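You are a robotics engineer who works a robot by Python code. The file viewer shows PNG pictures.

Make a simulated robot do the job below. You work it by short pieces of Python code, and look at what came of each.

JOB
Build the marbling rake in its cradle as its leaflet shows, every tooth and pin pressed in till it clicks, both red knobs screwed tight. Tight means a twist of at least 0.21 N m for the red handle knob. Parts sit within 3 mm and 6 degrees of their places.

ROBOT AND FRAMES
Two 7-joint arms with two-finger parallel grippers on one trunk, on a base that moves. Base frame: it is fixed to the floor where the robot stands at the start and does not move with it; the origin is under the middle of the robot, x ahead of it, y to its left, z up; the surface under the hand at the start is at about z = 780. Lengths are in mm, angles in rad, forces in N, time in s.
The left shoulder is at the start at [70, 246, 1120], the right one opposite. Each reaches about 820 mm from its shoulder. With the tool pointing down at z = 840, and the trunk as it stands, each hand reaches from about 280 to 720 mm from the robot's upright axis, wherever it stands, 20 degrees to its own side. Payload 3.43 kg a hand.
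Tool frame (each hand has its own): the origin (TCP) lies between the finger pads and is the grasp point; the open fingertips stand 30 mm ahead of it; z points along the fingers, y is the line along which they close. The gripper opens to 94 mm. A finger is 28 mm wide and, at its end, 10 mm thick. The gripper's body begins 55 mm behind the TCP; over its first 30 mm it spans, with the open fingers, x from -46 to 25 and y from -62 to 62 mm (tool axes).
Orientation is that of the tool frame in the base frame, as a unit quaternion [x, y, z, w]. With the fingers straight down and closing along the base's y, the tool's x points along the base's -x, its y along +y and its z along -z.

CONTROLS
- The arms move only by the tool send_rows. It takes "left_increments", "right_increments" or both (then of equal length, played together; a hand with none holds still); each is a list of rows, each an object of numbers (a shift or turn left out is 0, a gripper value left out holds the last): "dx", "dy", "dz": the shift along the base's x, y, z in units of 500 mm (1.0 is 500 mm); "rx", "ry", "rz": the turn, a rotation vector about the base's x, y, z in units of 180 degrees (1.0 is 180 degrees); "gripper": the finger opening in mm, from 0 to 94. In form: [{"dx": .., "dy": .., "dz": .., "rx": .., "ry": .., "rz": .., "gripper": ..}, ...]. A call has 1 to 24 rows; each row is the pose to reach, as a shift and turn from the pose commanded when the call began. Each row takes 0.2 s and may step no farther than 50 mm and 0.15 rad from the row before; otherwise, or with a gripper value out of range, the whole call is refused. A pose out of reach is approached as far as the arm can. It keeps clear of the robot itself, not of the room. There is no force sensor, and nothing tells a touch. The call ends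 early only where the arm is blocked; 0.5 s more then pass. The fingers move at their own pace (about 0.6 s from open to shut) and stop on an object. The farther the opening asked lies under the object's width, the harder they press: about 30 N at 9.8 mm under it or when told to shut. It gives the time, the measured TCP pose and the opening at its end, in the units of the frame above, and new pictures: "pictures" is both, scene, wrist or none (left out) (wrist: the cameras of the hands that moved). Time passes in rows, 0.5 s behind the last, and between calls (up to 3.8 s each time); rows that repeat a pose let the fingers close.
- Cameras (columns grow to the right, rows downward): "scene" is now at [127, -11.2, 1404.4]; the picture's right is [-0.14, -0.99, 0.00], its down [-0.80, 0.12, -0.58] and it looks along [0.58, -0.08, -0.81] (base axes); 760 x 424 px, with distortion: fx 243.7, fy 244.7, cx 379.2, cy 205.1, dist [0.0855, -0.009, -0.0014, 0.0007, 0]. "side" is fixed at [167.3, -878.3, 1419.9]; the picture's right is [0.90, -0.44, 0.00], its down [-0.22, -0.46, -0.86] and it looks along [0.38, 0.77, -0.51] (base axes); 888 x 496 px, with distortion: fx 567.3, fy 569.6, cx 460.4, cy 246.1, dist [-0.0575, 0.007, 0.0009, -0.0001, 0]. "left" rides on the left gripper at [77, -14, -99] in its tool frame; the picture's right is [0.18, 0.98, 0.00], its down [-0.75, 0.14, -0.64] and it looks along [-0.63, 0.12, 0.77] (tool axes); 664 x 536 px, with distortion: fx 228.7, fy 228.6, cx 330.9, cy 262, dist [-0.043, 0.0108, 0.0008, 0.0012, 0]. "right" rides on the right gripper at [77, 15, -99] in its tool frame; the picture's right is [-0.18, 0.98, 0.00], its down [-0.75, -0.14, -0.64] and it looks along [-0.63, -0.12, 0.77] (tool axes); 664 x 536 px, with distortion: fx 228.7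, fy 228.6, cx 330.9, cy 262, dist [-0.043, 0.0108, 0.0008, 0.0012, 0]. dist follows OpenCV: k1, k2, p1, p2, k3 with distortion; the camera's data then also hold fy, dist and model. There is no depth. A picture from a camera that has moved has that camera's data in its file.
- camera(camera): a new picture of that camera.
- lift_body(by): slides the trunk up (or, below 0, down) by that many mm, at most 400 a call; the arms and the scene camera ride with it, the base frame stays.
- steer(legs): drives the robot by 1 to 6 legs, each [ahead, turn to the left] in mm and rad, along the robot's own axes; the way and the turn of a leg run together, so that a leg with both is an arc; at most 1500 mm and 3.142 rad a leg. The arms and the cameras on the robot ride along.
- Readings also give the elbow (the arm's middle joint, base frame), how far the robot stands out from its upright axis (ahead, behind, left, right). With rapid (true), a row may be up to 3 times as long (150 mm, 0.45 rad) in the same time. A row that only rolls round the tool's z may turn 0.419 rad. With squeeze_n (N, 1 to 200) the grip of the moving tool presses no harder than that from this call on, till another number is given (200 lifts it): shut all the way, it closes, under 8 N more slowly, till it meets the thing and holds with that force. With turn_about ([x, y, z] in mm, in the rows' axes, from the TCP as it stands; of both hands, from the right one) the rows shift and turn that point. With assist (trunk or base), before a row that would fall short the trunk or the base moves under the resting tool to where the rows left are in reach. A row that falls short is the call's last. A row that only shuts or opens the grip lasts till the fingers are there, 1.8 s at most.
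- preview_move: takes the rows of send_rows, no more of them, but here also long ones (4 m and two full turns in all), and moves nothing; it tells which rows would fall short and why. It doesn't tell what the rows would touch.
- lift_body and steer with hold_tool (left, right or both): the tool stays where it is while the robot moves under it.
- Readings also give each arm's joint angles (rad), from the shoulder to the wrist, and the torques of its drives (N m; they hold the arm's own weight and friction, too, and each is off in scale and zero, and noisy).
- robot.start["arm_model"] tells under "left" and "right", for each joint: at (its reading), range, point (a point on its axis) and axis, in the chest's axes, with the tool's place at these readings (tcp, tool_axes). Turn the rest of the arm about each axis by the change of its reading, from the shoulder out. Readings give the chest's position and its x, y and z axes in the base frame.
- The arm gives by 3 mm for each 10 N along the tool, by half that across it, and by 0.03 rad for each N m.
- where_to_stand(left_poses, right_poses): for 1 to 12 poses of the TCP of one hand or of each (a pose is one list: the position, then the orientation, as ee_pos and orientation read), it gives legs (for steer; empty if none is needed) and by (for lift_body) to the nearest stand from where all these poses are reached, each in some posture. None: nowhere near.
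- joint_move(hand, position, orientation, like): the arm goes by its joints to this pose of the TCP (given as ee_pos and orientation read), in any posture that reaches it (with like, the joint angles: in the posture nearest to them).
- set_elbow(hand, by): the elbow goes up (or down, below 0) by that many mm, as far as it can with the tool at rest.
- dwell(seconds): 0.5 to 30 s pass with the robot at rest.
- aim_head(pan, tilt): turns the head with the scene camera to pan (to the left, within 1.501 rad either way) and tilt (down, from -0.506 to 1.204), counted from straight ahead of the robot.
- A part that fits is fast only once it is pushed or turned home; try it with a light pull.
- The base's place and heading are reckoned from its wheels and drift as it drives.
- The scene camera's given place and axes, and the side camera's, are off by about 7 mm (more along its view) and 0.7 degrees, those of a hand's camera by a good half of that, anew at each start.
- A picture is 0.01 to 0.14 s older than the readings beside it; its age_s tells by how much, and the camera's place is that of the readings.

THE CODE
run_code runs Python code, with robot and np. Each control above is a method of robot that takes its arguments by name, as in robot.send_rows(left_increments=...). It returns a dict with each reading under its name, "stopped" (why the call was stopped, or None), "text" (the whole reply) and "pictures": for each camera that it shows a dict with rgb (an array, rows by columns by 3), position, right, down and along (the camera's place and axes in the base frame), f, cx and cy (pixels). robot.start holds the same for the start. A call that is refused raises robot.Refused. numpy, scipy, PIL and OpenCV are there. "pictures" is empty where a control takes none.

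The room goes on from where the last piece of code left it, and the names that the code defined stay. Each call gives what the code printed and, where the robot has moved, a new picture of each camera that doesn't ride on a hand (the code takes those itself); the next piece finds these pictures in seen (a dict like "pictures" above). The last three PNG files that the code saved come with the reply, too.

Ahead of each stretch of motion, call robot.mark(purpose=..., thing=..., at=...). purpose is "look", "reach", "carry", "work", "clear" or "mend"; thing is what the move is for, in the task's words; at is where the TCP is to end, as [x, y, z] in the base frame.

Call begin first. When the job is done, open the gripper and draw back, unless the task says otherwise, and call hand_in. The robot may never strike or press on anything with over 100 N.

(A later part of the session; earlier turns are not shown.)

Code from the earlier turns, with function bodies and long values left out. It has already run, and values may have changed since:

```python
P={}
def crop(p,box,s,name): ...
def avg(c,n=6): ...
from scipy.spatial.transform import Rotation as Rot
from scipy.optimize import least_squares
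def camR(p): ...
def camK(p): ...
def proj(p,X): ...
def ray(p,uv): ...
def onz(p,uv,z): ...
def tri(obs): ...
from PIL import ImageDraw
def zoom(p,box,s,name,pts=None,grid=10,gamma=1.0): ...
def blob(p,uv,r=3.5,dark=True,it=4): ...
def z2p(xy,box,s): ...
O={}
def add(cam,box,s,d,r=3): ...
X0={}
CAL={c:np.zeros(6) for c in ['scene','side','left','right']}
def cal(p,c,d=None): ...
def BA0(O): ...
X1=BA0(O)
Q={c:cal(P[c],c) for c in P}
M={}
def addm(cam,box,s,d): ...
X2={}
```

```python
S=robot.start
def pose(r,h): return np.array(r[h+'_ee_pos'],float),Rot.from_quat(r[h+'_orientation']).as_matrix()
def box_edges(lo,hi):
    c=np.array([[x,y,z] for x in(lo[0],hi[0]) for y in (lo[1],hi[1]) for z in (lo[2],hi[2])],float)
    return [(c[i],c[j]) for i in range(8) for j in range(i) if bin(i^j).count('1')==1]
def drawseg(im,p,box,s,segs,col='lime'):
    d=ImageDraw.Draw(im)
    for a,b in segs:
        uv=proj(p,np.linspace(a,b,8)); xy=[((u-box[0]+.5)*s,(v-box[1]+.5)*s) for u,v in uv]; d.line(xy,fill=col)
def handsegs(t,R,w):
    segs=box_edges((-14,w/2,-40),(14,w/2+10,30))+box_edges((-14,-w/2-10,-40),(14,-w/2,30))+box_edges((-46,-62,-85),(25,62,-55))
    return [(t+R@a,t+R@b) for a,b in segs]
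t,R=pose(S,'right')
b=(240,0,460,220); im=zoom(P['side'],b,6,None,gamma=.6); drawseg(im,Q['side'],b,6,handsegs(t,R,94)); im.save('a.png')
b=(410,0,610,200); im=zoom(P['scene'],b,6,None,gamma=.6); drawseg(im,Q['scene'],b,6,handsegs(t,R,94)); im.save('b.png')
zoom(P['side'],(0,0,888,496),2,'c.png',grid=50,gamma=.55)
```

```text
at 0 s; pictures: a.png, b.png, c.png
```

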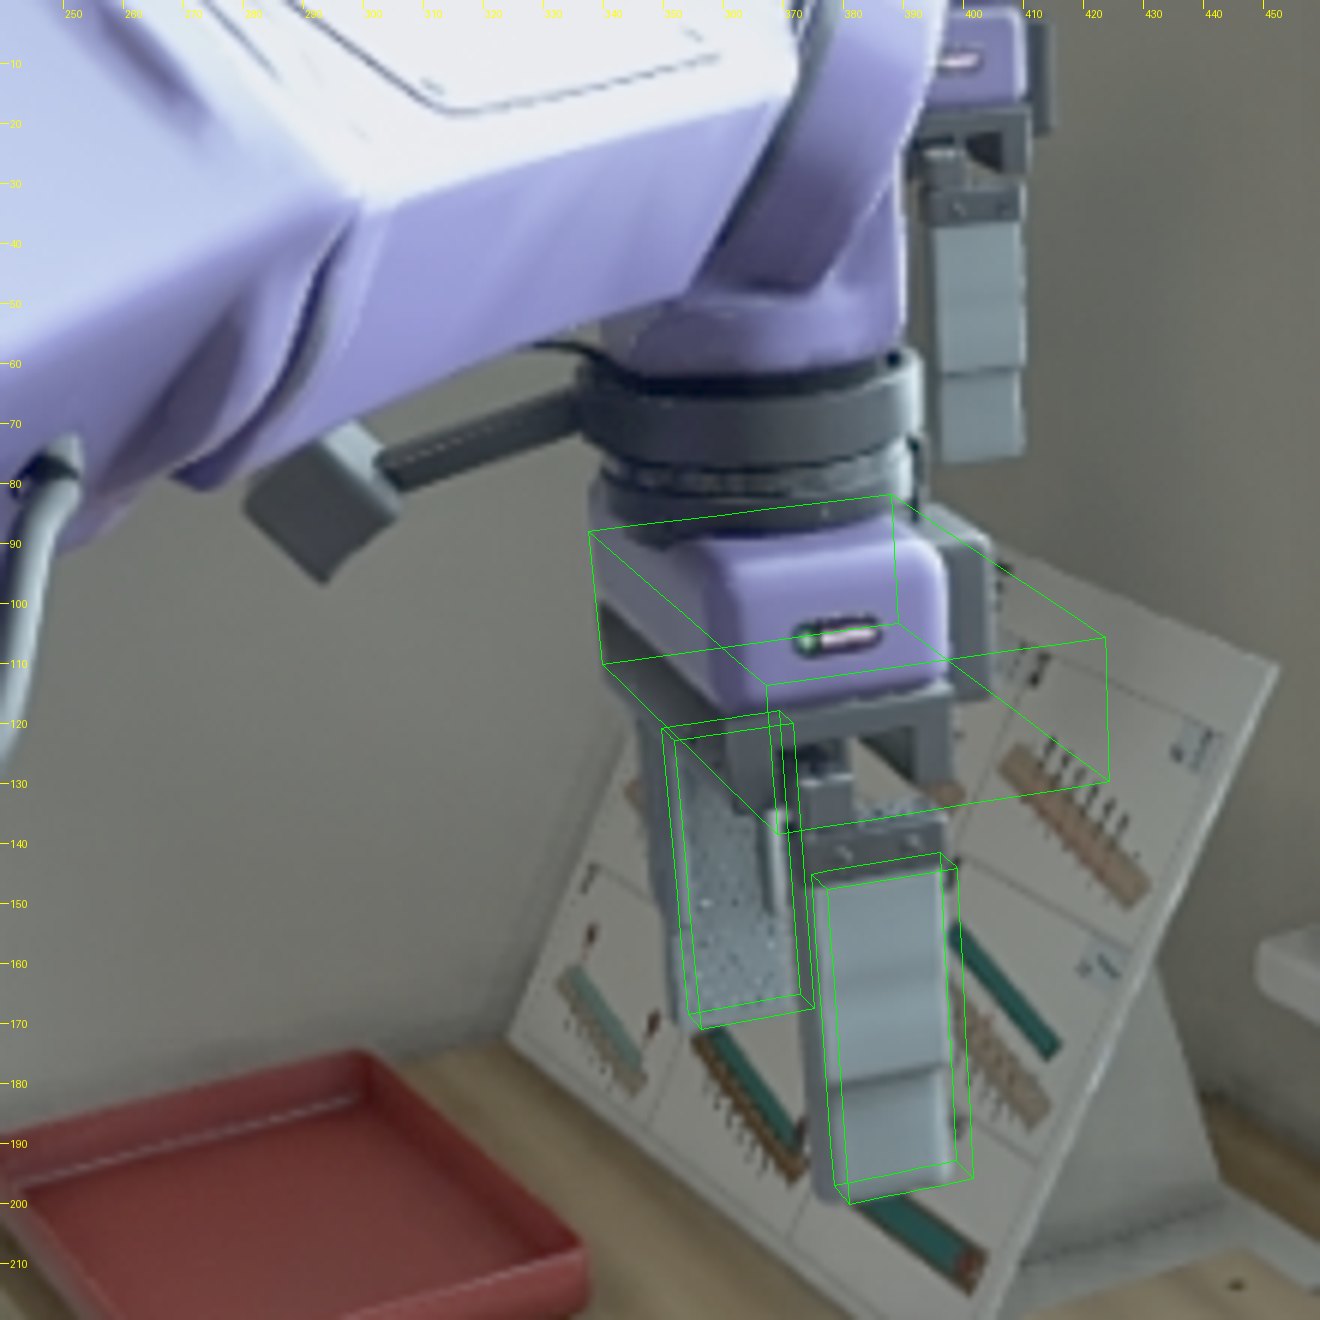

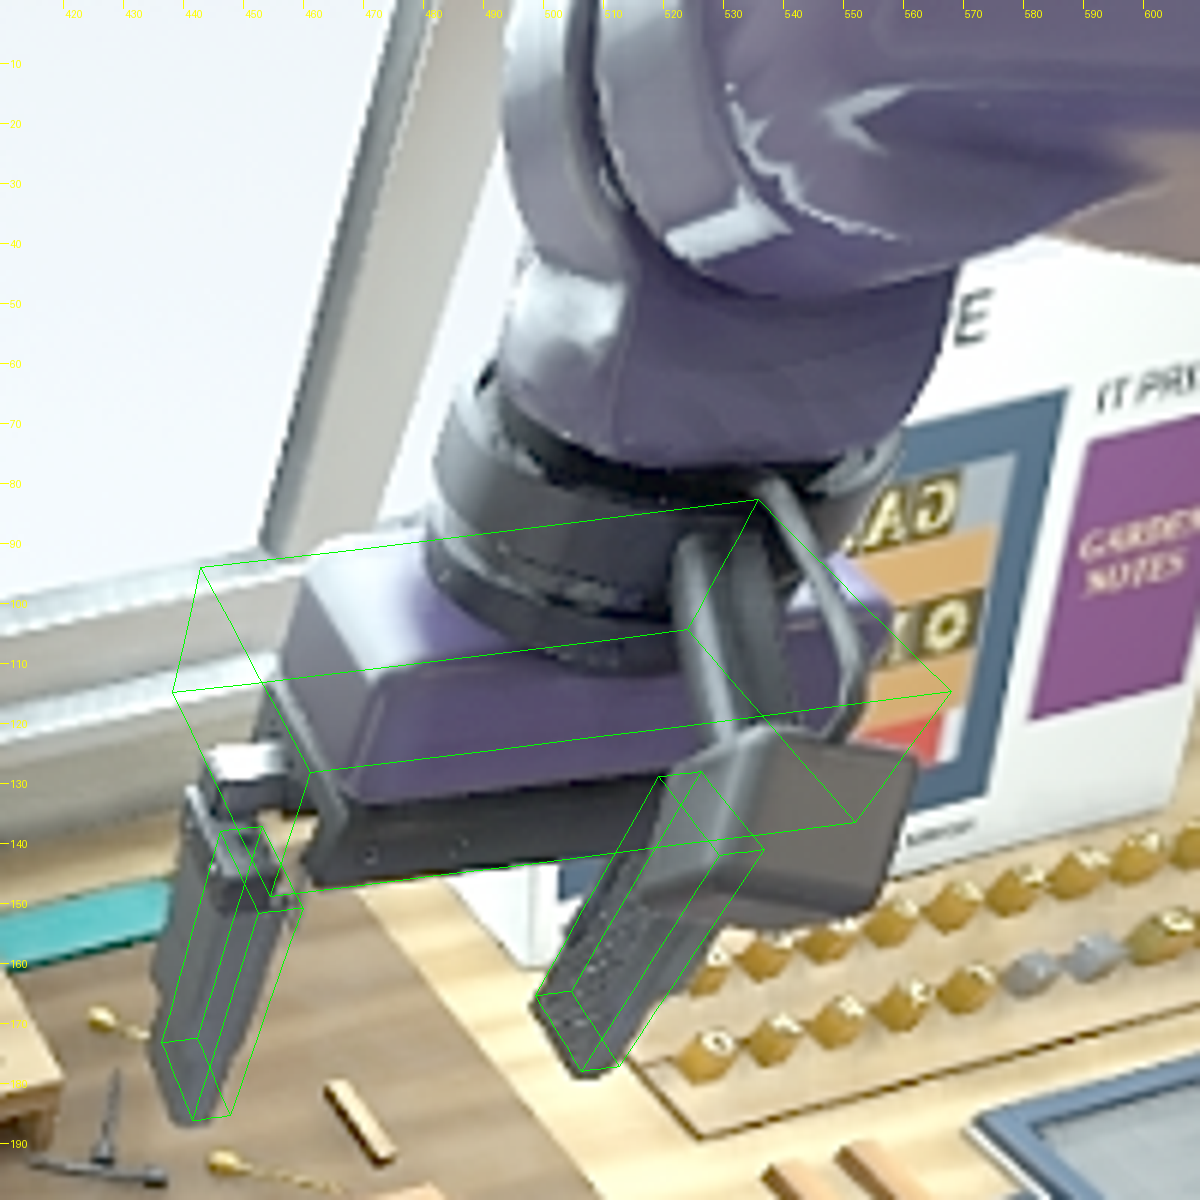

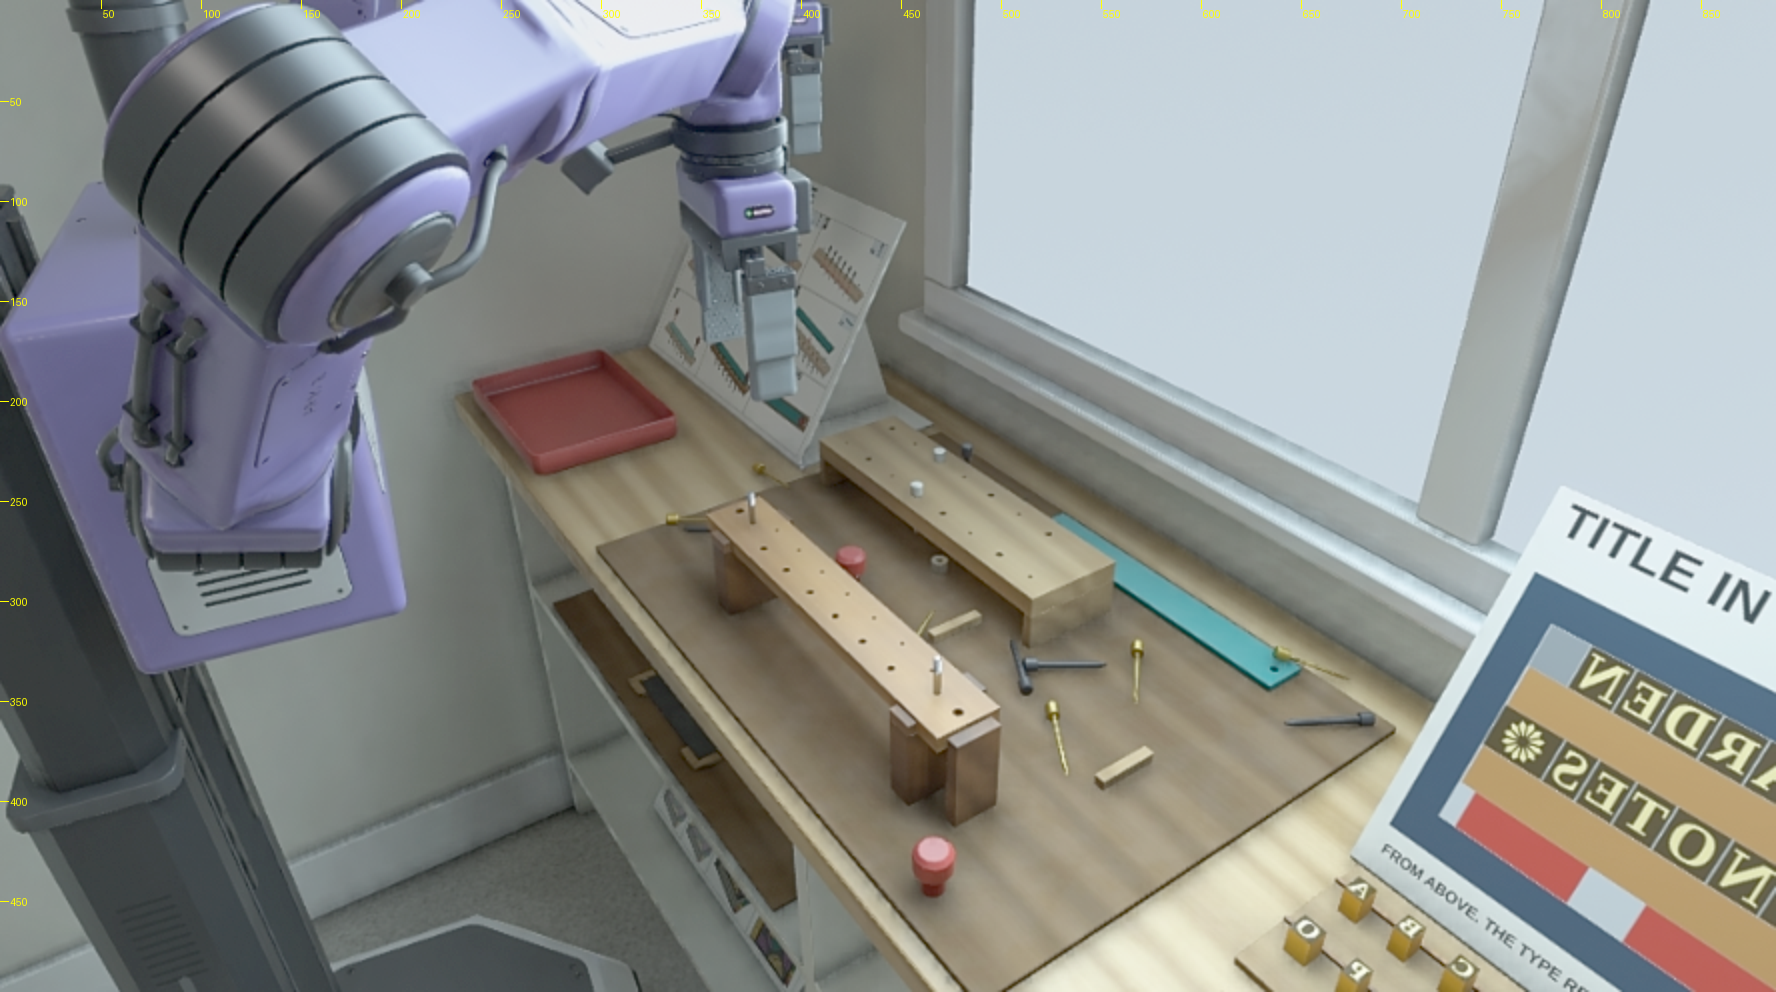

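```python
ang=np.radians(8.8); Fw=np.array([np.cos(ang),np.sin(ang),0]); Lf=np.array([-np.sin(ang),np.cos(ang),0]); Zu=np.array([0,0,1.])
C0=np.array([441,-165,0.])
def uv(X): X=np.array(X); return np.array([(X-C0)@Fw,(X-C0)@Lf,X[...,2]]).T
def xy(u,v,z): return C0+u*Fw+v*Lf+z*Zu
def s2(x,y): return [x/2-.5,y/2-.5]
def onplane(p,pix,n,X0):
    d=ray(p,pix)[0]; return p['position']+d*((X0-p['position'])@n)/(d@n)
print('wall/table side',[uv(onz(Q['side'],s2(*a),780)).round() for a in [(900,372),(1100,495),(1420,690)]])
print('wall/table left',[uv(onz(Q['left'],a,780)).round() for a in [(100,224),(180,226),(300,226)]])
print('table front',[uv(onz(Q['scene'],a,780)).round() for a in [(50,411),(310,319),(550,243)]])
print('leaf top right',uv(tri([(Q['side'],z2p((1279,668),(240,0),6)),(Q['scene'],z2p((1230,52),(0,105),5)),(Q['left'],(331.5,277.5))])[0]))
print('leaf top left',uv(tri([(Q['scene'],z2p((25,212),(0,105),5)),(Q['left'],(606,279.5))])[0]))
print('leaf bot left',uv(tri([(Q['scene'],z2p((535,825),(0,105),5)),(Q['left'],(544,135))])[0]))
print('title bot left',uv(onz(Q['side'],s2(1352,857),780)), uv(onz(Q['scene'],z2p((525,965),(410,0),6),780)))
Tb=onz(Q['side'],s2(1352,857),780)
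print('title top left',uv(onplane(Q['side'],s2(1562,487),Lf,Tb)))
for k in X2: print(k,uv(X2[k]).round(),end='; ')
zoom(P['scene'],(190,30,520,180),5.5,'a.png',gamma=.8)
zoom(P['left'],(0,200,400,330),4.5,'b.png',gamma=1)
zoom(P['side'],(420,100,800,400),4.5,'c.png',gamma=.7)
```

```text
wall/table side [array([407., 503., 780.]), array([407., 107., 780.]), array([ 410., -299.,  780.])]
wall/table left [array([ 392., -237.,  780.]), array([394., -29., 780.]), array([387., 278., 780.])]
table front [array([-111.,  776.,  780.]), array([-113.,  320.,  780.]), array([-114., -334.,  780.])]
leaf top right [ 313.54  351.19 1042.03]
leaf top left [ 299.67  757.71 1049.99]
leaf bot left [156.42 764.89 791.11]
title bot left [ 204.77 -381.13  780.  ] [ 207.94 -384.19  780.  ]
title top left [ 349.52 -381.13 1044.09]
G1h [-13. 312. 792.]; G1t [ 46. 282. 789.]; G2h [120. 369. 785.]; G2t [122. 301. 792.]; G3h [278. 299. 790.]; G3t [301. 239. 790.]; G4h [ 71.  -8. 793.]; G4t [126.  32. 785.]; G5h [ 119. -145.  793.]; G5t [  86. -201.  784.]; G6h [ 235. -126.  793.]; G6t [ 189. -172.  785.]; G7h [ 326. -211.  802.]; G7t [ 373. -252.  778.]; K1h [ 41. 248. 794.]; K1t [-10. 292. 789.]; K2h [ 121. -107.  792.]; K2t [153. -49. 788.]; K3h [143. -87. 792.]; K3t [ 201. -122.  788.]; K4h [ 324. -301.  790.]; K4t [ 269. -264.  787.]; K5top [262. 165. 860.]; K6a [282. 114. 790.]; K6b [312. 131. 790.]; K6h [315. 132. 790.]; KA [ 84. 111. 822.]; KB [ -65. -229.  822.]; SP1 [168.  82. 798.]; W1 [179. 138. 853.]; W2 [239. 183. 853.]; barFL [ 28. 183. 870.]; barFR [  28. -183.  870.]; barNL [-28. 184. 869.]; barNR [ -28. -183.  870.]; leafFR [351. 349. 784.]; leafNR [166. 352. 776.]; matFL [341. 321. 785.]; matFR [ 346. -318.  785.]; matNL [-94. 320. 782.]; matNR [ -96. -317.  790.]; rackFL [258.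 296. 842.]; rackFR [259. -64. 843.]; rackNL [159. 296. 841.]; rackNR [160. -65. 841.]; st1a [147.  -5. 796.]; st1b [ 96.  -5. 794.]; st2a [ 148. -226.  796.]; st2b [  97. -225.  794.]; stud1 [  1. 144. 901.]; stud1b [ -0. 144. 869.]; stud2 [   0. -143.  902.]; stud2b [   0. -145.  871.]; tealFL [332.  85. 794.]; tealFR [ 337. -225.  790.]; tealNL [290.  84. 790.]; tealNR [ 291. -228.  792.]; unk [  31. -131.  868.];
at 0 s; pictures: a.png, b.png, c.png
```

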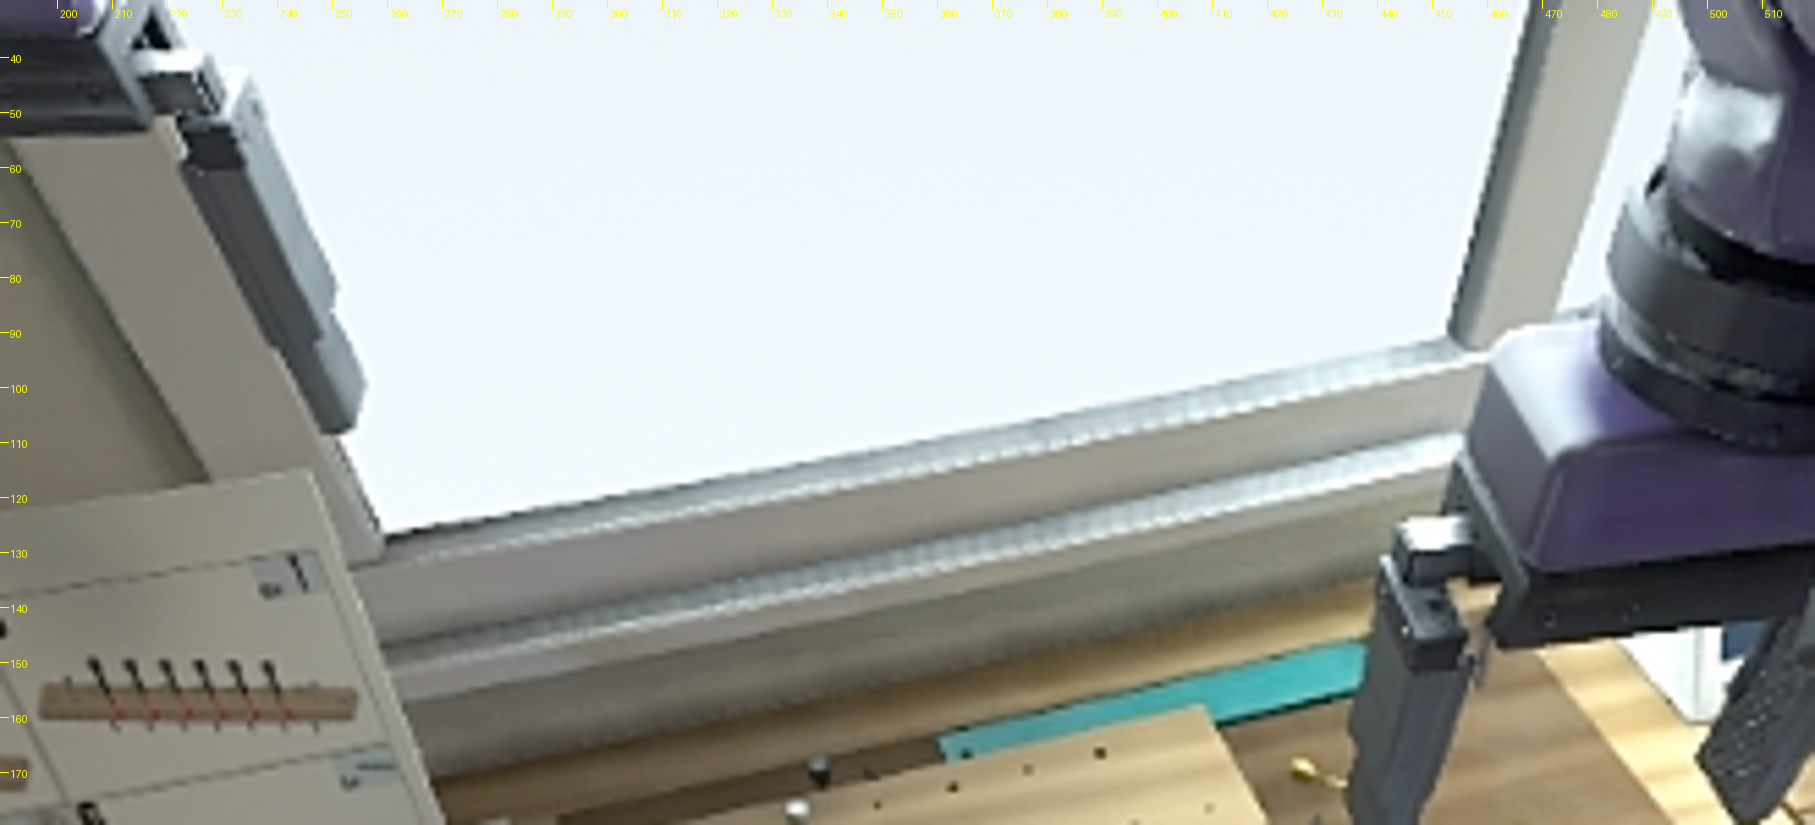

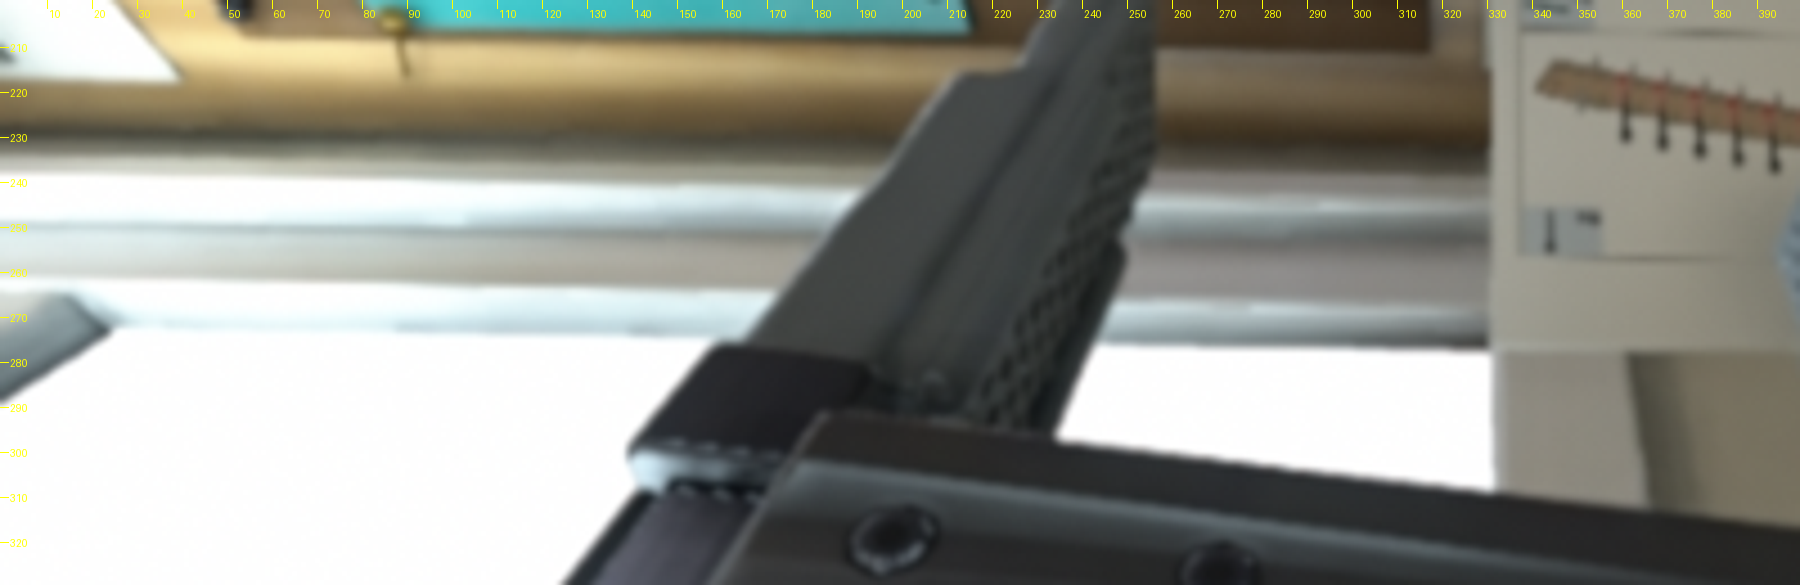

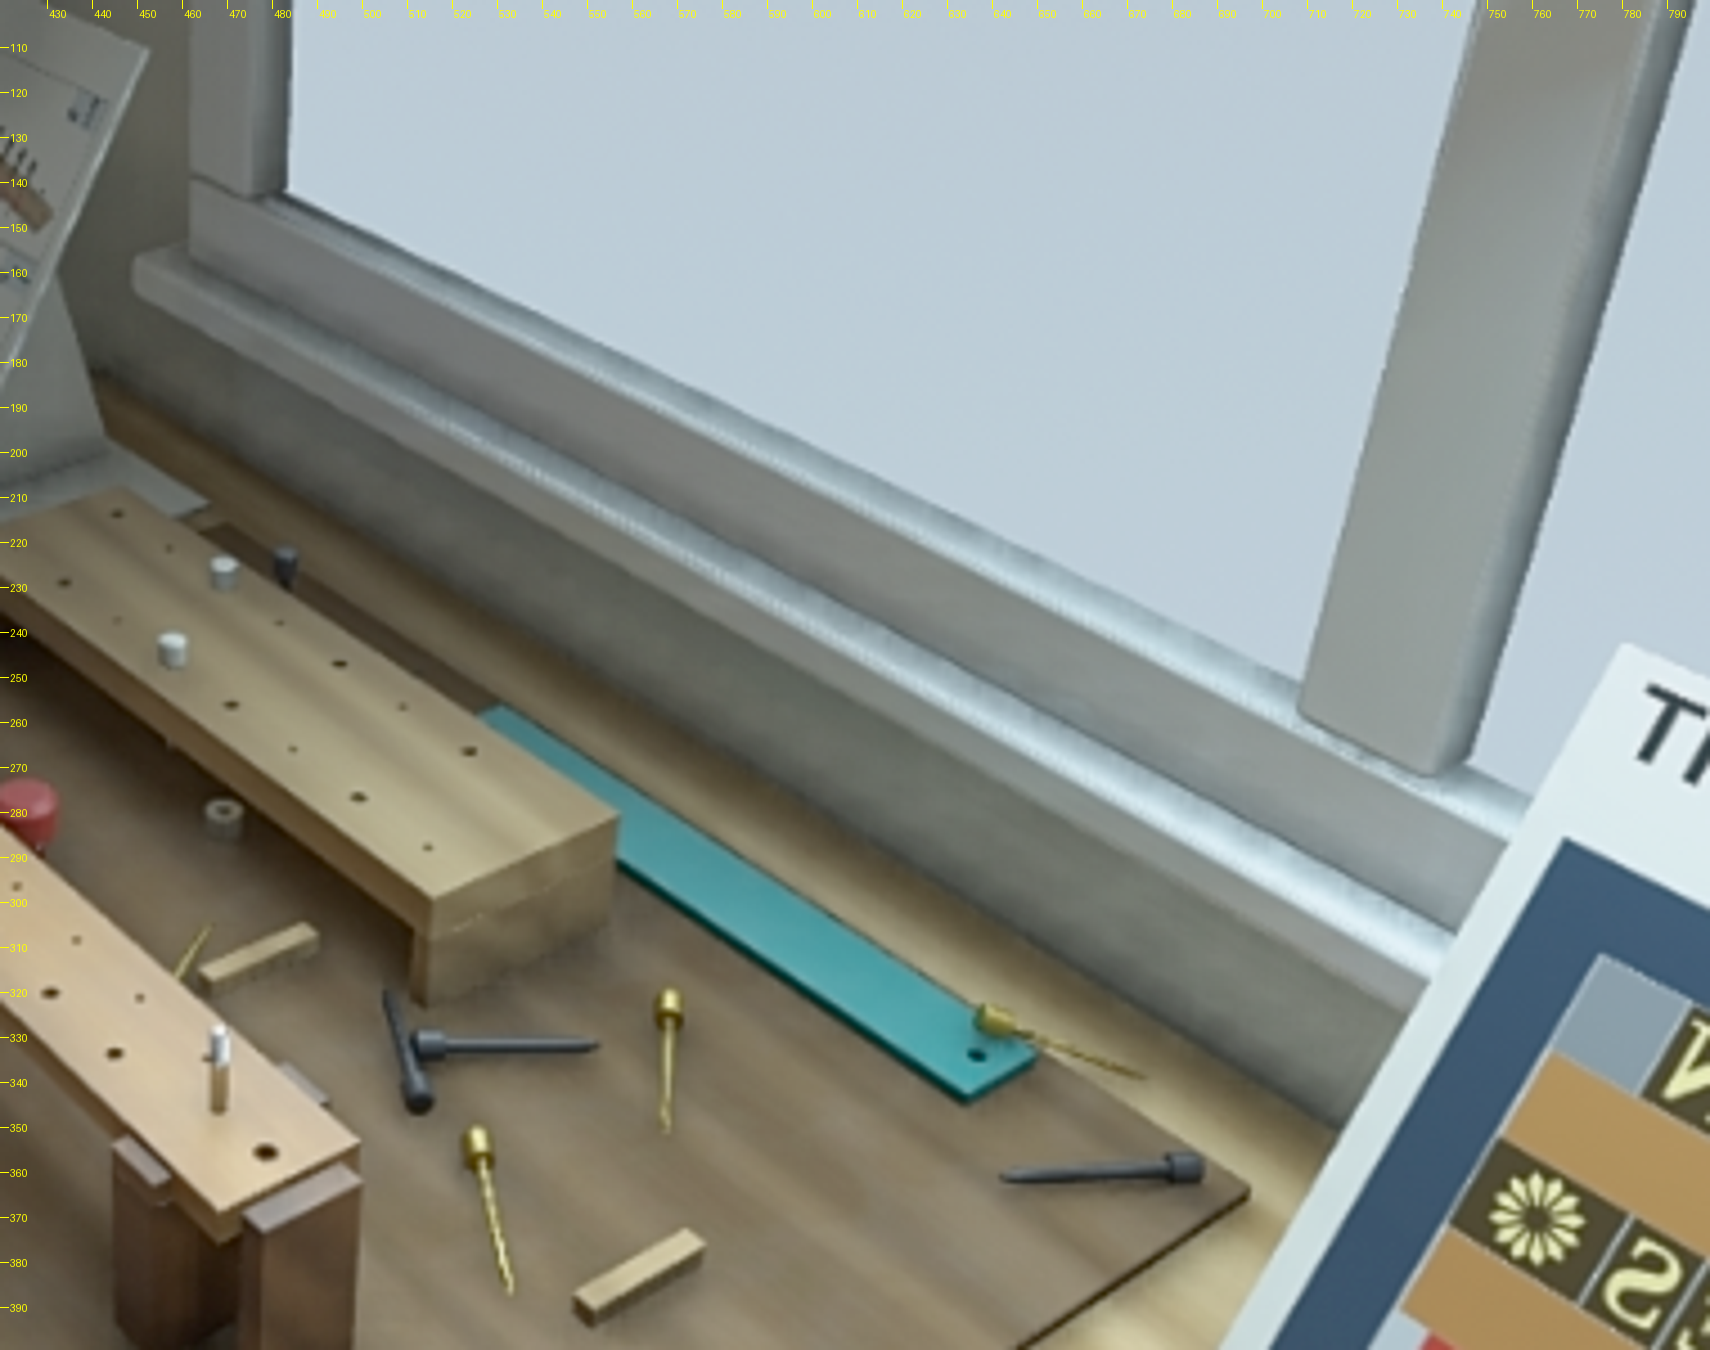

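```python
def line_uz(obs):
    A=[];b=[]
    for p,pix in obs:
        d=ray(p,pix)[0]; o=uv(p['position']); du,dz=d@Fw,d[2]
        n=np.array([dz,-du]); n/=np.linalg.norm(n); A.append(n); b.append(n@o[[0,2]])
    return np.linalg.lstsq(np.array(A),np.array(b),rcond=None)[0]
print('sill front top',line_uz([(Q['side'],z2p((1428,980),(420,100),4.5)),(Q['left'],(300,243.5))]))
print('sill front bottom',line_uz([(Q['side'],z2p((1408,1015),(420,100),4.5)),(Q['left'],(300,238.5))]))
print('frame front top',line_uz([(Q['side'],z2p((1505,842),(420,100),4.5)),(Q['left'],(300,267))]))
# base corners
bc=[((347,361),(420,37)),((400,352),(351,49))]
for a,b in [((348,361),(403,37)),((399,352),(351,48))]:
    X,e=tri([(Q['scene'],a),(Q['right'],b)]); print(X,e)
zoom(P['scene'],(270,320,460,424),8,'a.png',gamma=.6)
zoom(P['right'],(280,0,460,70),8,'b.png',gamma=.6)
AM=S['arm_model']
def fk(h,q,full=False):
    m=AM[h]; R=np.eye(3); t=np.zeros(3); pts=[];axs=[]
    for i in range(7):
        a=np.array(m['axis'][i]); a=a/np.linalg.norm(a); p=np.array(m['point'][i])
        pts.append(R@p+t); axs.append(R@a)
        th=q[i]-m['at'][i]; K=np.array([[0,-a[2],a[1]],[a[2],0,-a[0]],[-a[1],a[0],0]]); Ri=np.eye(3)+np.sin(th)*K+(1-np.cos(th))*K@K
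        t=R@(p-Ri@p)+t; R=R@Ri
    T=R@np.array(m['tcp'])+t; RR=R@np.array(m['tool_axes']).T
    return (T,RR,np.array(pts),np.array(axs)) if full else (T,RR)
for h in ['left','right']:
    T,R,pts,axs=fk(h,S[h+'_joint angles'],True); print(T+S['chest position'],S[h+'_ee_pos'],R)
    print(np.linalg.norm(pts[3]-pts[1]),np.linalg.norm(pts[5]-pts[3]))
    for q4 in (0.035,.2,.4,2.51):
        q=np.array(S[h+'_joint angles']); q[3]=q4; T,R,pts,axs=fk(h,q,True); print(q4,np.linalg.norm(pts[5]-pts[1]))
    T,R,pts,axs=fk(h,np.zeros(7),True); print(T,R,pts,axs)
```

```text
sill front top [360.5  894.04]
sill front bottom [358.59 878.5 ]
frame front top [381.71 943.49]
[243.1  112.24  73.74] [[2.2, 2.1], [2.6, 2.6]]
[ 238.47 -101.73  204.26] [[-0.1, -0.1], [-0.1, -0.1]]
[ 553.3   199.68 1185.19] [552.8, 198.5, 1184.1] [[-1. -0.  0.]
 [-0.  1.  0.]
 [-0.  0. -1.]]
291.06056372546055 335.7629667257158
0.035 624.9423980570859
0.2 626.8163183081223
0.4 623.4014097028731
2.51 253.7559627380778
[  69.89  246.44 -813.9 ] [[-1.  0.  0.]
 [ 0.  1.  0.]
 [-0.  0. -1.]] [[  69.9   177.1     0.1 ]
 [  69.9   246.3     0.1 ]
 [  69.93  246.38  -86.77]
 [  40.26  246.35 -289.45]
 [  69.93  246.35 -396.48]
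 [  69.91  246.37 -623.9 ]
 [  69.83  246.43 -678.9 ]] [[ 0.   -1.    0.  ]
 [ 1.    0.    0.  ]
 [-0.   -0.    1.  ]
 [ 0.    1.    0.  ]
 [-0.   -0.    1.  ]
 [-0.   -0.87  0.5 ]
 [-0.   -0.    1.  ]]
[ 376.18 -196.17 1137.33] [376.4, -197.8, 1135.7] [[-1. -0.  0.]
 [-0.  1.  0.]
 [-0.  0. -1.]]
291.1336611291783 335.79645707484144
0.035 625.0582274989079
0.2 626.922296579258
0.4 623.494431022587
2.51 253.68026618301403
[  69.79 -246.16 -814.02] [[-1. -0.  0.]
 [-0.  1.  0.]
 [-0.  0. -1.]] [[  69.9  -177.      0.1 ]
 [  69.9  -246.2     0.1 ]
 [  69.92 -246.29  -86.76]
 [  40.25 -246.24 -289.53]
 [  69.88 -246.2  -396.62]
 [  69.82 -246.18 -624.02]
 [  69.76 -246.21 -679.02]] [[ 0.   -1.    0.  ]
 [-1.    0.   -0.  ]
 [ 0.   -0.   -1.  ]
 [ 0.    1.   -0.  ]
 [ 0.   -0.   -1.  ]
 [ 0.   -0.87 -0.5 ]
 [ 0.    0.   -1.  ]]
at 0 s; pictures: a.png, b.png
```

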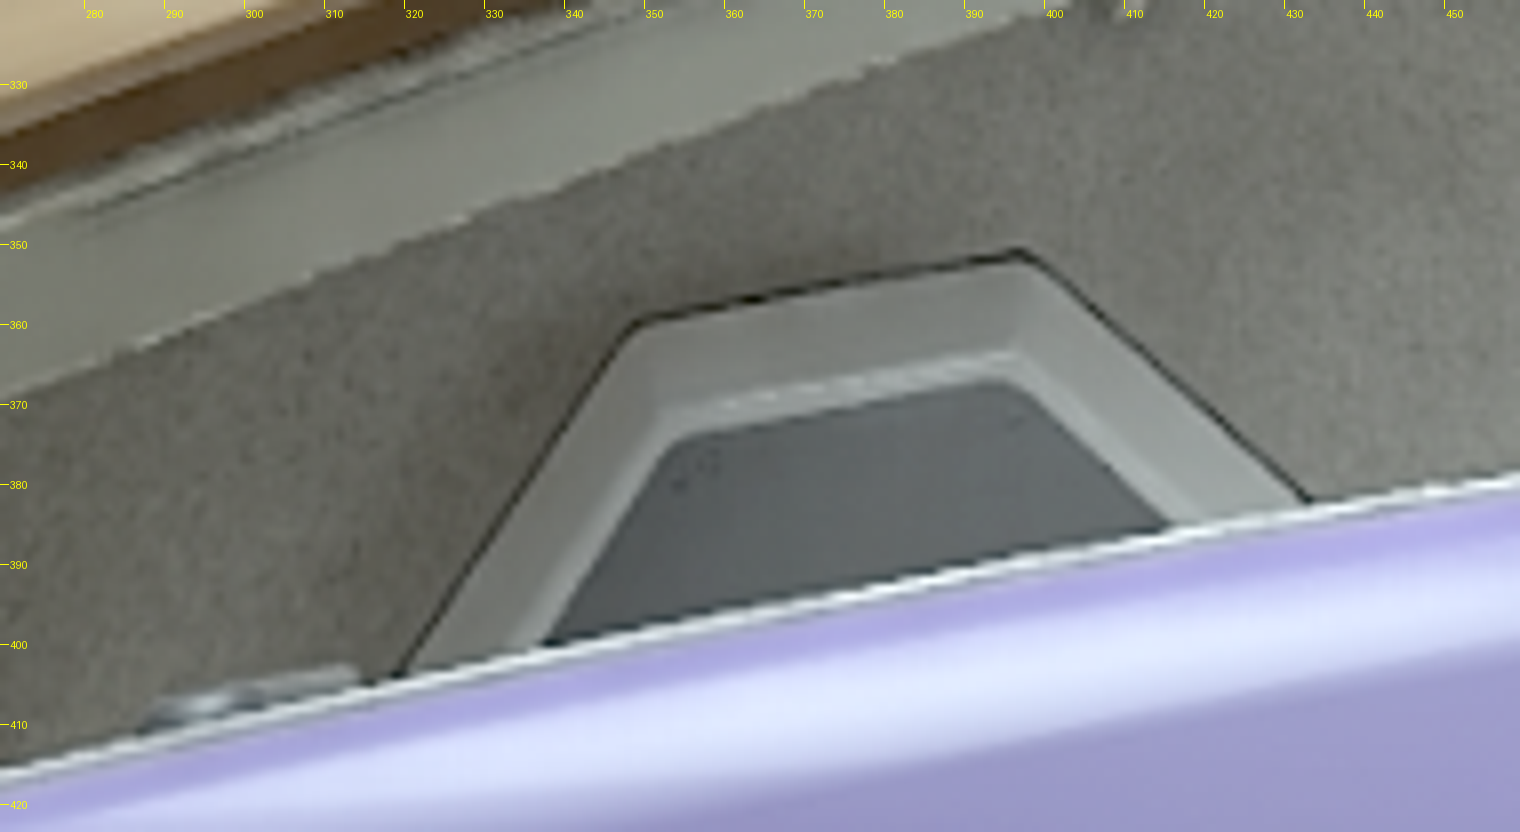

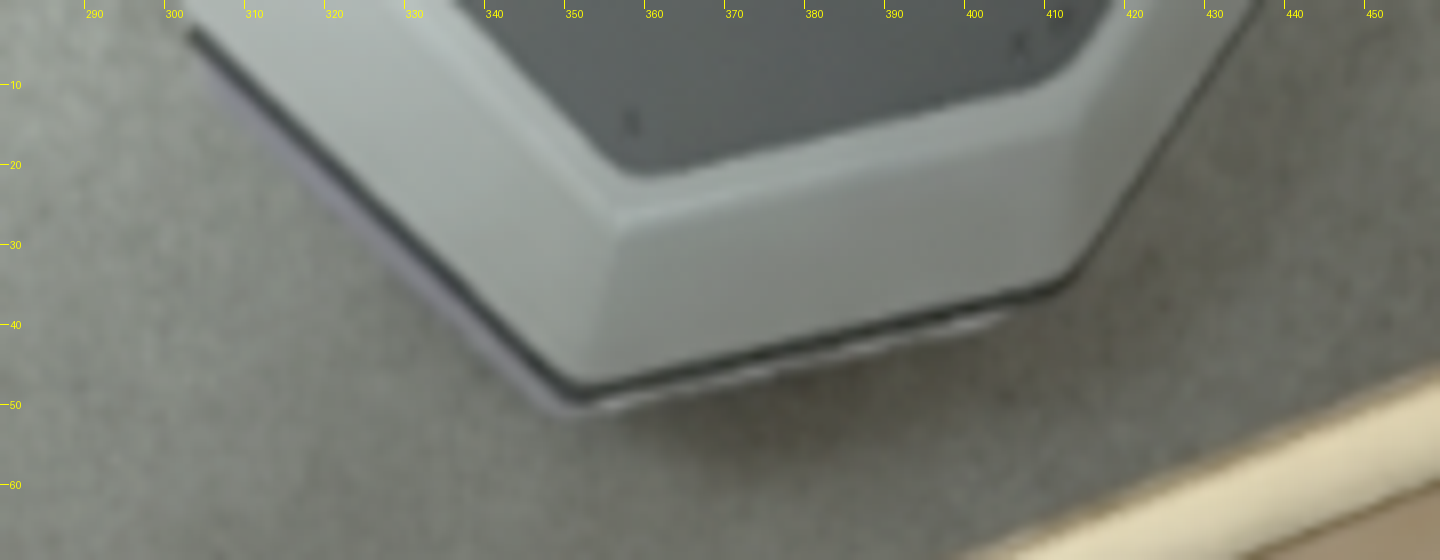

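```python
for a in [(405,607),(150,672),(5,322),(365,380)]:
    print(a,onplane(Q['side'],s2(*a),np.array([0,1.,0]),np.array([0,-177,0])).round())
print('cab bottom',[uv(onz(Q['scene'],z2p((0,397),(270,320),8),z)).round() for z in (0,80,120)])
print('cab post',uv(tri([(Q['scene'],z2p((925,930),(270,130),6)),(Q['side'],z2p((440,935),(290,190),4))])[0]))
print('tray',[uv(onz(Q['scene'],a,808)).round() for a in [(226,263),(222,340),(62,389),(97,295)]])
lib=r'''
import numpy as np
from scipy.spatial.transform import Rotation as Rot
class Arm:
    def __init__(s,m):
        s.at=np.array(m['at']); s.rng=np.array(m['range']); s.p=np.array(m['point'],float); a=np.array(m['axis'],float); s.a=a/np.linalg.norm(a,axis=1,keepdims=True)
        s.K=np.array([[[0,-a[2],a[1]],[a[2],0,-a[0]],[-a[1],a[0],0]] for a in s.a]); s.K2=s.K@s.K
        s.tcp=np.array(m['tcp'],float); U,_,Vt=np.linalg.svd(np.array(m['tool_axes']).T); s.R=U@Vt
    def fk(s,q):
        q=np.atleast_2d(q); n=len(q); R=np.tile(np.eye(3),(n,1,1)); t=np.zeros((n,3)); P=np.zeros((n,7,3)); A=np.zeros((n,7,3))
        for i in range(7):
            P[:,i]=R@s.p[i]+t; A[:,i]=R@s.a[i]; th=(q[:,i]-s.at[i])[:,None,None]
            R=R@(np.eye(3)+np.sin(th)*s.K[i]+(1-np.cos(th))*s.K2[i]); t=P[:,i]-R@s.p[i]
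        return R@s.tcp+t,R@s.R,P,A
    def ik(s,T,Rt,q0,it=40,mar=0.06,step=0.4):
        q=np.atleast_2d(q0).copy().astype(float); lo=s.rng[:,0]+mar; hi=s.rng[:,1]-mar
        for k in range(it):
            t,R,P,A=s.fk(q)
            e=np.c_[(T-t)/300,Rot.from_matrix(Rt@R.transpose(0,2,1)).as_rotvec()]
            if np.abs(e).max()<2e-4: break
            J=np.concatenate([np.cross(A,t[:,None]-P)/300,A],2).transpose(0,2,1)
            for rep in range(2):
                dq=(J.transpose(0,2,1)@np.linalg.solve(J@J.transpose(0,2,1)+1e-3*np.eye(6),e[...,None]))[...,0]
                blk=((q<=lo+1e-6)&(dq<0))|((q>=hi-1e-6)&(dq>0))
                if not blk.any(): break
                J=J*(~blk)[:,None,:]
            dq*=np.minimum(1,step/np.maximum(np.abs(dq).max(1,keepdims=True),1e-9))
            q=np.clip(q+dq,lo,hi)
        t,R,P,A=s.fk(q)
        ok=(np.linalg.norm(T-t,axis=1)<1.0)&(np.linalg.norm(Rot.from_matrix(Rt@R.transpose(0,2,1)).as_rotvec(),axis=1)<.005)
        return q,ok
'''
exec(lib)
ARM={h:Arm(AM[h]) for h in ['left','right']}
def boxpts(lo,hi,d=10):
    g=[np.linspace(lo[i],hi[i],max(2,int(np.ceil((hi[i]-lo[i])/d))+1)) for i in range(3)]
    G=np.stack(np.meshgrid(*g,indexing='ij'),-1).reshape(-1,3)
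    return G[((G==np.array(lo))|(G==np.array(hi))).any(1)]
def handpts(h,w):
    s=1 if h=='right' else -1
    F=[boxpts((-14,w/2,10),(14,w/2+10,30),7),boxpts((-14,-w/2-10,10),(14,-w/2,30),7),boxpts((-14,w/2,-55),(14,w/2+15,10)),boxpts((-14,-w/2-15,-55),(14,-w/2,10))]
    B=[boxpts((-25,-51,-100),(25,51,-55)),boxpts((-46,-30,-100),(-25,30,-60))]
    F=np.vstack(F);B=np.vstack(B)
    sph=[(0,0,-112,38),(0,0,-130,38),(0,0,-160,42),(0,0,-190,55),(83,16*s,-106,24),(55,10*s,-115,12)]
    return np.c_[F,np.zeros(len(F))],np.vstack([np.c_[B,np.zeros(len(B))],np.array(sph,float)])
ENV=dict(table=(-113,408,-1500,800,700,780),mat=(-96,345,-320,320,770,785),bar=(-28,28,-184,184,853,869.5),
 stud1=(-3,3,141,147,869,902),stud2=(-3,3,-147,-141,869,902),
 cr1=(-38,38,128,156,785,866),cr2=(-38,38,-156,-128,785,866),ce1=(-21,21,184,196,785,866),ce2=(-21,21,-196,-184,785,866),
 rack=(159,259,-65,296,785,842),W1=(173,185,132,144,842,854),W2=(233,245,177,189,842,854),K5=(257,267,160,170,785,861),
 wall=(408,600,-1500,800,0,2500),sill=(359,408,-1000,480,878,895),frame=(381,408,-1000,450,894,2000),lwall=(-2000,600,790,900,0,2500),
 tray=(-100,115,450,770,780,812),KA=(69,99,96,126,785,823),KB=(-80,-50,-244,-214,785,823),st1=(95,149,-9,-1,785,796),st2=(95,149,-230,-221,785,796),
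 type=(40,170,-800,-355,780,815),press=(-100,30,-800,-360,780,800))
def sdbox(U,b):
    c=np.array([(b[0]+b[1])/2,(b[2]+b[3])/2,(b[4]+b[5])/2]); hh=np.array([b[1]-b[0],b[3]-b[2],b[5]-b[4]])/2
    d=np.abs(U-c)-hh; return np.linalg.norm(np.maximum(d,0),axis=-1)+np.minimum(d.max(-1),0)
def sdcard(U,u0,u1,z1,v0,v1):
    n=np.array([-(z1-780),u1-u0]); n=n/np.linalg.norm(n)
    d=np.stack([(U[...,0]-u0)*n[0]+(U[...,2]-780)*n[1],v0-U[...,1],U[...,1]-v1,U[...,2]-z1],-1)
    return np.linalg.norm(np.maximum(d,0),axis=-1)+np.minimum(d.max(-1),0)
def envd(Xr,skip=()):
    U=uv(Xr[:,:3]); D={k:(sdbox(U,b)-Xr[:,3]).min() for k,b in ENV.items() if k not in skip}
    D['leaf']=(sdcard(U,158,310,1050,349,770)-Xr[:,3]).min(); D['title']=(sdcard(U,203,350,1046,-800,-380)-Xr[:,3]).min()
    k=min(D,key=D.get); return round(D[k],1),k
def place(pts,T,R): return np.c_[pts[:,:3]@R.T+T,pts[:,3]]
def handclear(h,T,R,w,skip=()):
    F,B=handpts(h,w); return envd(place(F,T,R),('mat','table')+tuple(skip)),envd(place(B,T,R),skip)
TEETH=['G1','G2','G3','G4','G5','G6','G7','K1','K2','K3','K4','K6']
X2['K6t']=X2['K6h']+70*(X2['K6a']-X2['K6h'])/np.linalg.norm(X2['K6a']-X2['K6h'])
def grasp(Hc,tip,phi,s,zfloor=785,along=0,cl=.5):
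    a=tip-Hc; a[2]=0; a/=np.linalg.norm(a); ph=np.radians(phi)
    z=np.cos(ph)*a-np.sin(ph)*Zu; e=np.sin(ph)*a+np.cos(ph)*Zu; x=s*e; R=np.c_[x,np.cross(z,x),z]
    # lowest corner cl above the floor; the head's centre 'back' along the tip edge from the rear corner
    off=np.interp(phi,[45,60,75,90,100,110],[0,2,4,7,14,22])+along
    rear=np.array([Hc[0],Hc[1],0])-a*off; rear[2]=zfloor+cl+max(0,-28*e[2])
    return rear+14*e-30*z,R
for k in TEETH:
    for s in (1,-1):
        out=[]
        for phi in (45,60,70,80,90,100,110):
            T,R=grasp(X2[k+'h'].copy(),X2[k+'t'].copy(),phi,s,{'G2':780,'G7':795}.get(k,785))
            f,b=handclear('left' if uv(T)[1]>50 else 'right',T,R,20); m=min(f,b); out.append(f'{phi}:{m[0]:.0f}{m[1]}')
        print(k,s,' '.join(out))
```

```text
(405, 607) [ 125. -177.  969.]
(150, 672) [ -30. -177.  967.]
(5, 322) [ -29. -177. 1203.]
(365, 380) [ 137. -177. 1134.]
cab bottom [array([-49., 669.,   0.]), array([-63., 642.,  80.]), array([-69., 629., 120.])]
cab post [-65.44  -9.24 615.96]
tray [array([ 74., 494., 808.]), array([-102.,  490.,  808.]), array([-90., 745., 808.]), array([ 82., 747., 808.])]
G1 1 45:42mat 60:62mat 70:71ce1 80:63ce1 90:57ce1 100:53ce1 110:50ce1
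G1 -1 45:40table 60:68table 70:71ce1 80:63ce1 90:57ce1 100:53ce1 110:50ce1
G2 1 45:10tray 60:16leaf 70:16leaf 80:16leaf 90:15leaf 100:16leaf 110:16leaf
G2 -1 45:-8tray 60:16leaf 70:16leaf 80:16leaf 90:15leaf 100:16leaf 110:16leaf
G3 1 45:-61leaf 60:-49leaf 70:-36leaf 80:-28leaf 90:-4rack 100:-5rack 110:-4rack
G3 -1 45:-61leaf 60:-46leaf 70:-36leaf 80:-28leaf 90:-22leaf 100:-20leaf 110:-5leaf
G4 1 45:-12bar 60:-8bar 70:-8bar 80:-2bar 90:-1st1 100:4st1 110:10st1
G4 -1 45:-12bar 60:-9bar 70:-8bar 80:-2bar 90:-1st1 100:4st1 110:10st1
G5 1 45:-1rack 60:16rack 70:31rack 80:29cr2 90:21cr2 100:17cr2 110:14cr2
G5 -1 45:-33rack 60:3rack 70:24rack 80:29cr2 90:21cr2 100:17cr2 110:14cr2
G6 1 45:-11frame 60:9rack 70:17rack 80:26rack 90:31rack 100:36rack 110:31rack
G6 -1 45:-11frame 60:-0sill 70:9sill 80:23sill 90:31rack 100:36rack 110:31rack
G7 1 45:23sill 60:7sill 70:-4sill 80:-8frame 90:-26frame 100:-37frame 110:-50frame
G7 -1 45:14rack 60:7sill 70:-4sill 80:-8sill 90:-8sill 100:-28frame 110:-50frame
K1 1 45:7bar 60:8bar 70:6ce1 80:4ce1 90:5ce1 100:12ce1 110:17ce1
K1 -1 45:-26rack 60:4rack 70:6ce1 80:4ce1 90:5ce1 100:12ce1 110:17ce1
K2 1 45:-0cr2 60:9cr2 70:18cr2 80:30cr2 90:34rack 100:30rack 110:23rack
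K2 -1 45:-0cr2 60:5ce2 70:11bar 80:26bar 90:34rack 100:27rack 110:17rack
K3 1 45:2bar 60:2rack 70:2rack 80:3rack 90:2rack 100:2rack 110:2rack
K3 -1 45:-4bar 60:-12bar 70:2rack 80:3rack 90:2rack 100:2rack 110:2rack
K4 1 45:-92wall 60:-56frame 70:-53frame 80:-23frame 90:-8sill 100:-7sill 110:0sill
K4 -1 45:-92wall 60:-56frame 70:-53frame 80:-37frame 90:-21frame 100:-7frame 110:3sill
K6 1 45:-88wall 60:-61frame 70:-46frame 80:-14frame 90:-4sill 100:4sill 110:4K5
K6 -1 45:-88wall 60:-61frame 70:-46frame 80:-34frame 90:-16frame 100:-1frame 110:4K5
at 0 s; pictures: none, as the robot has not moved
```

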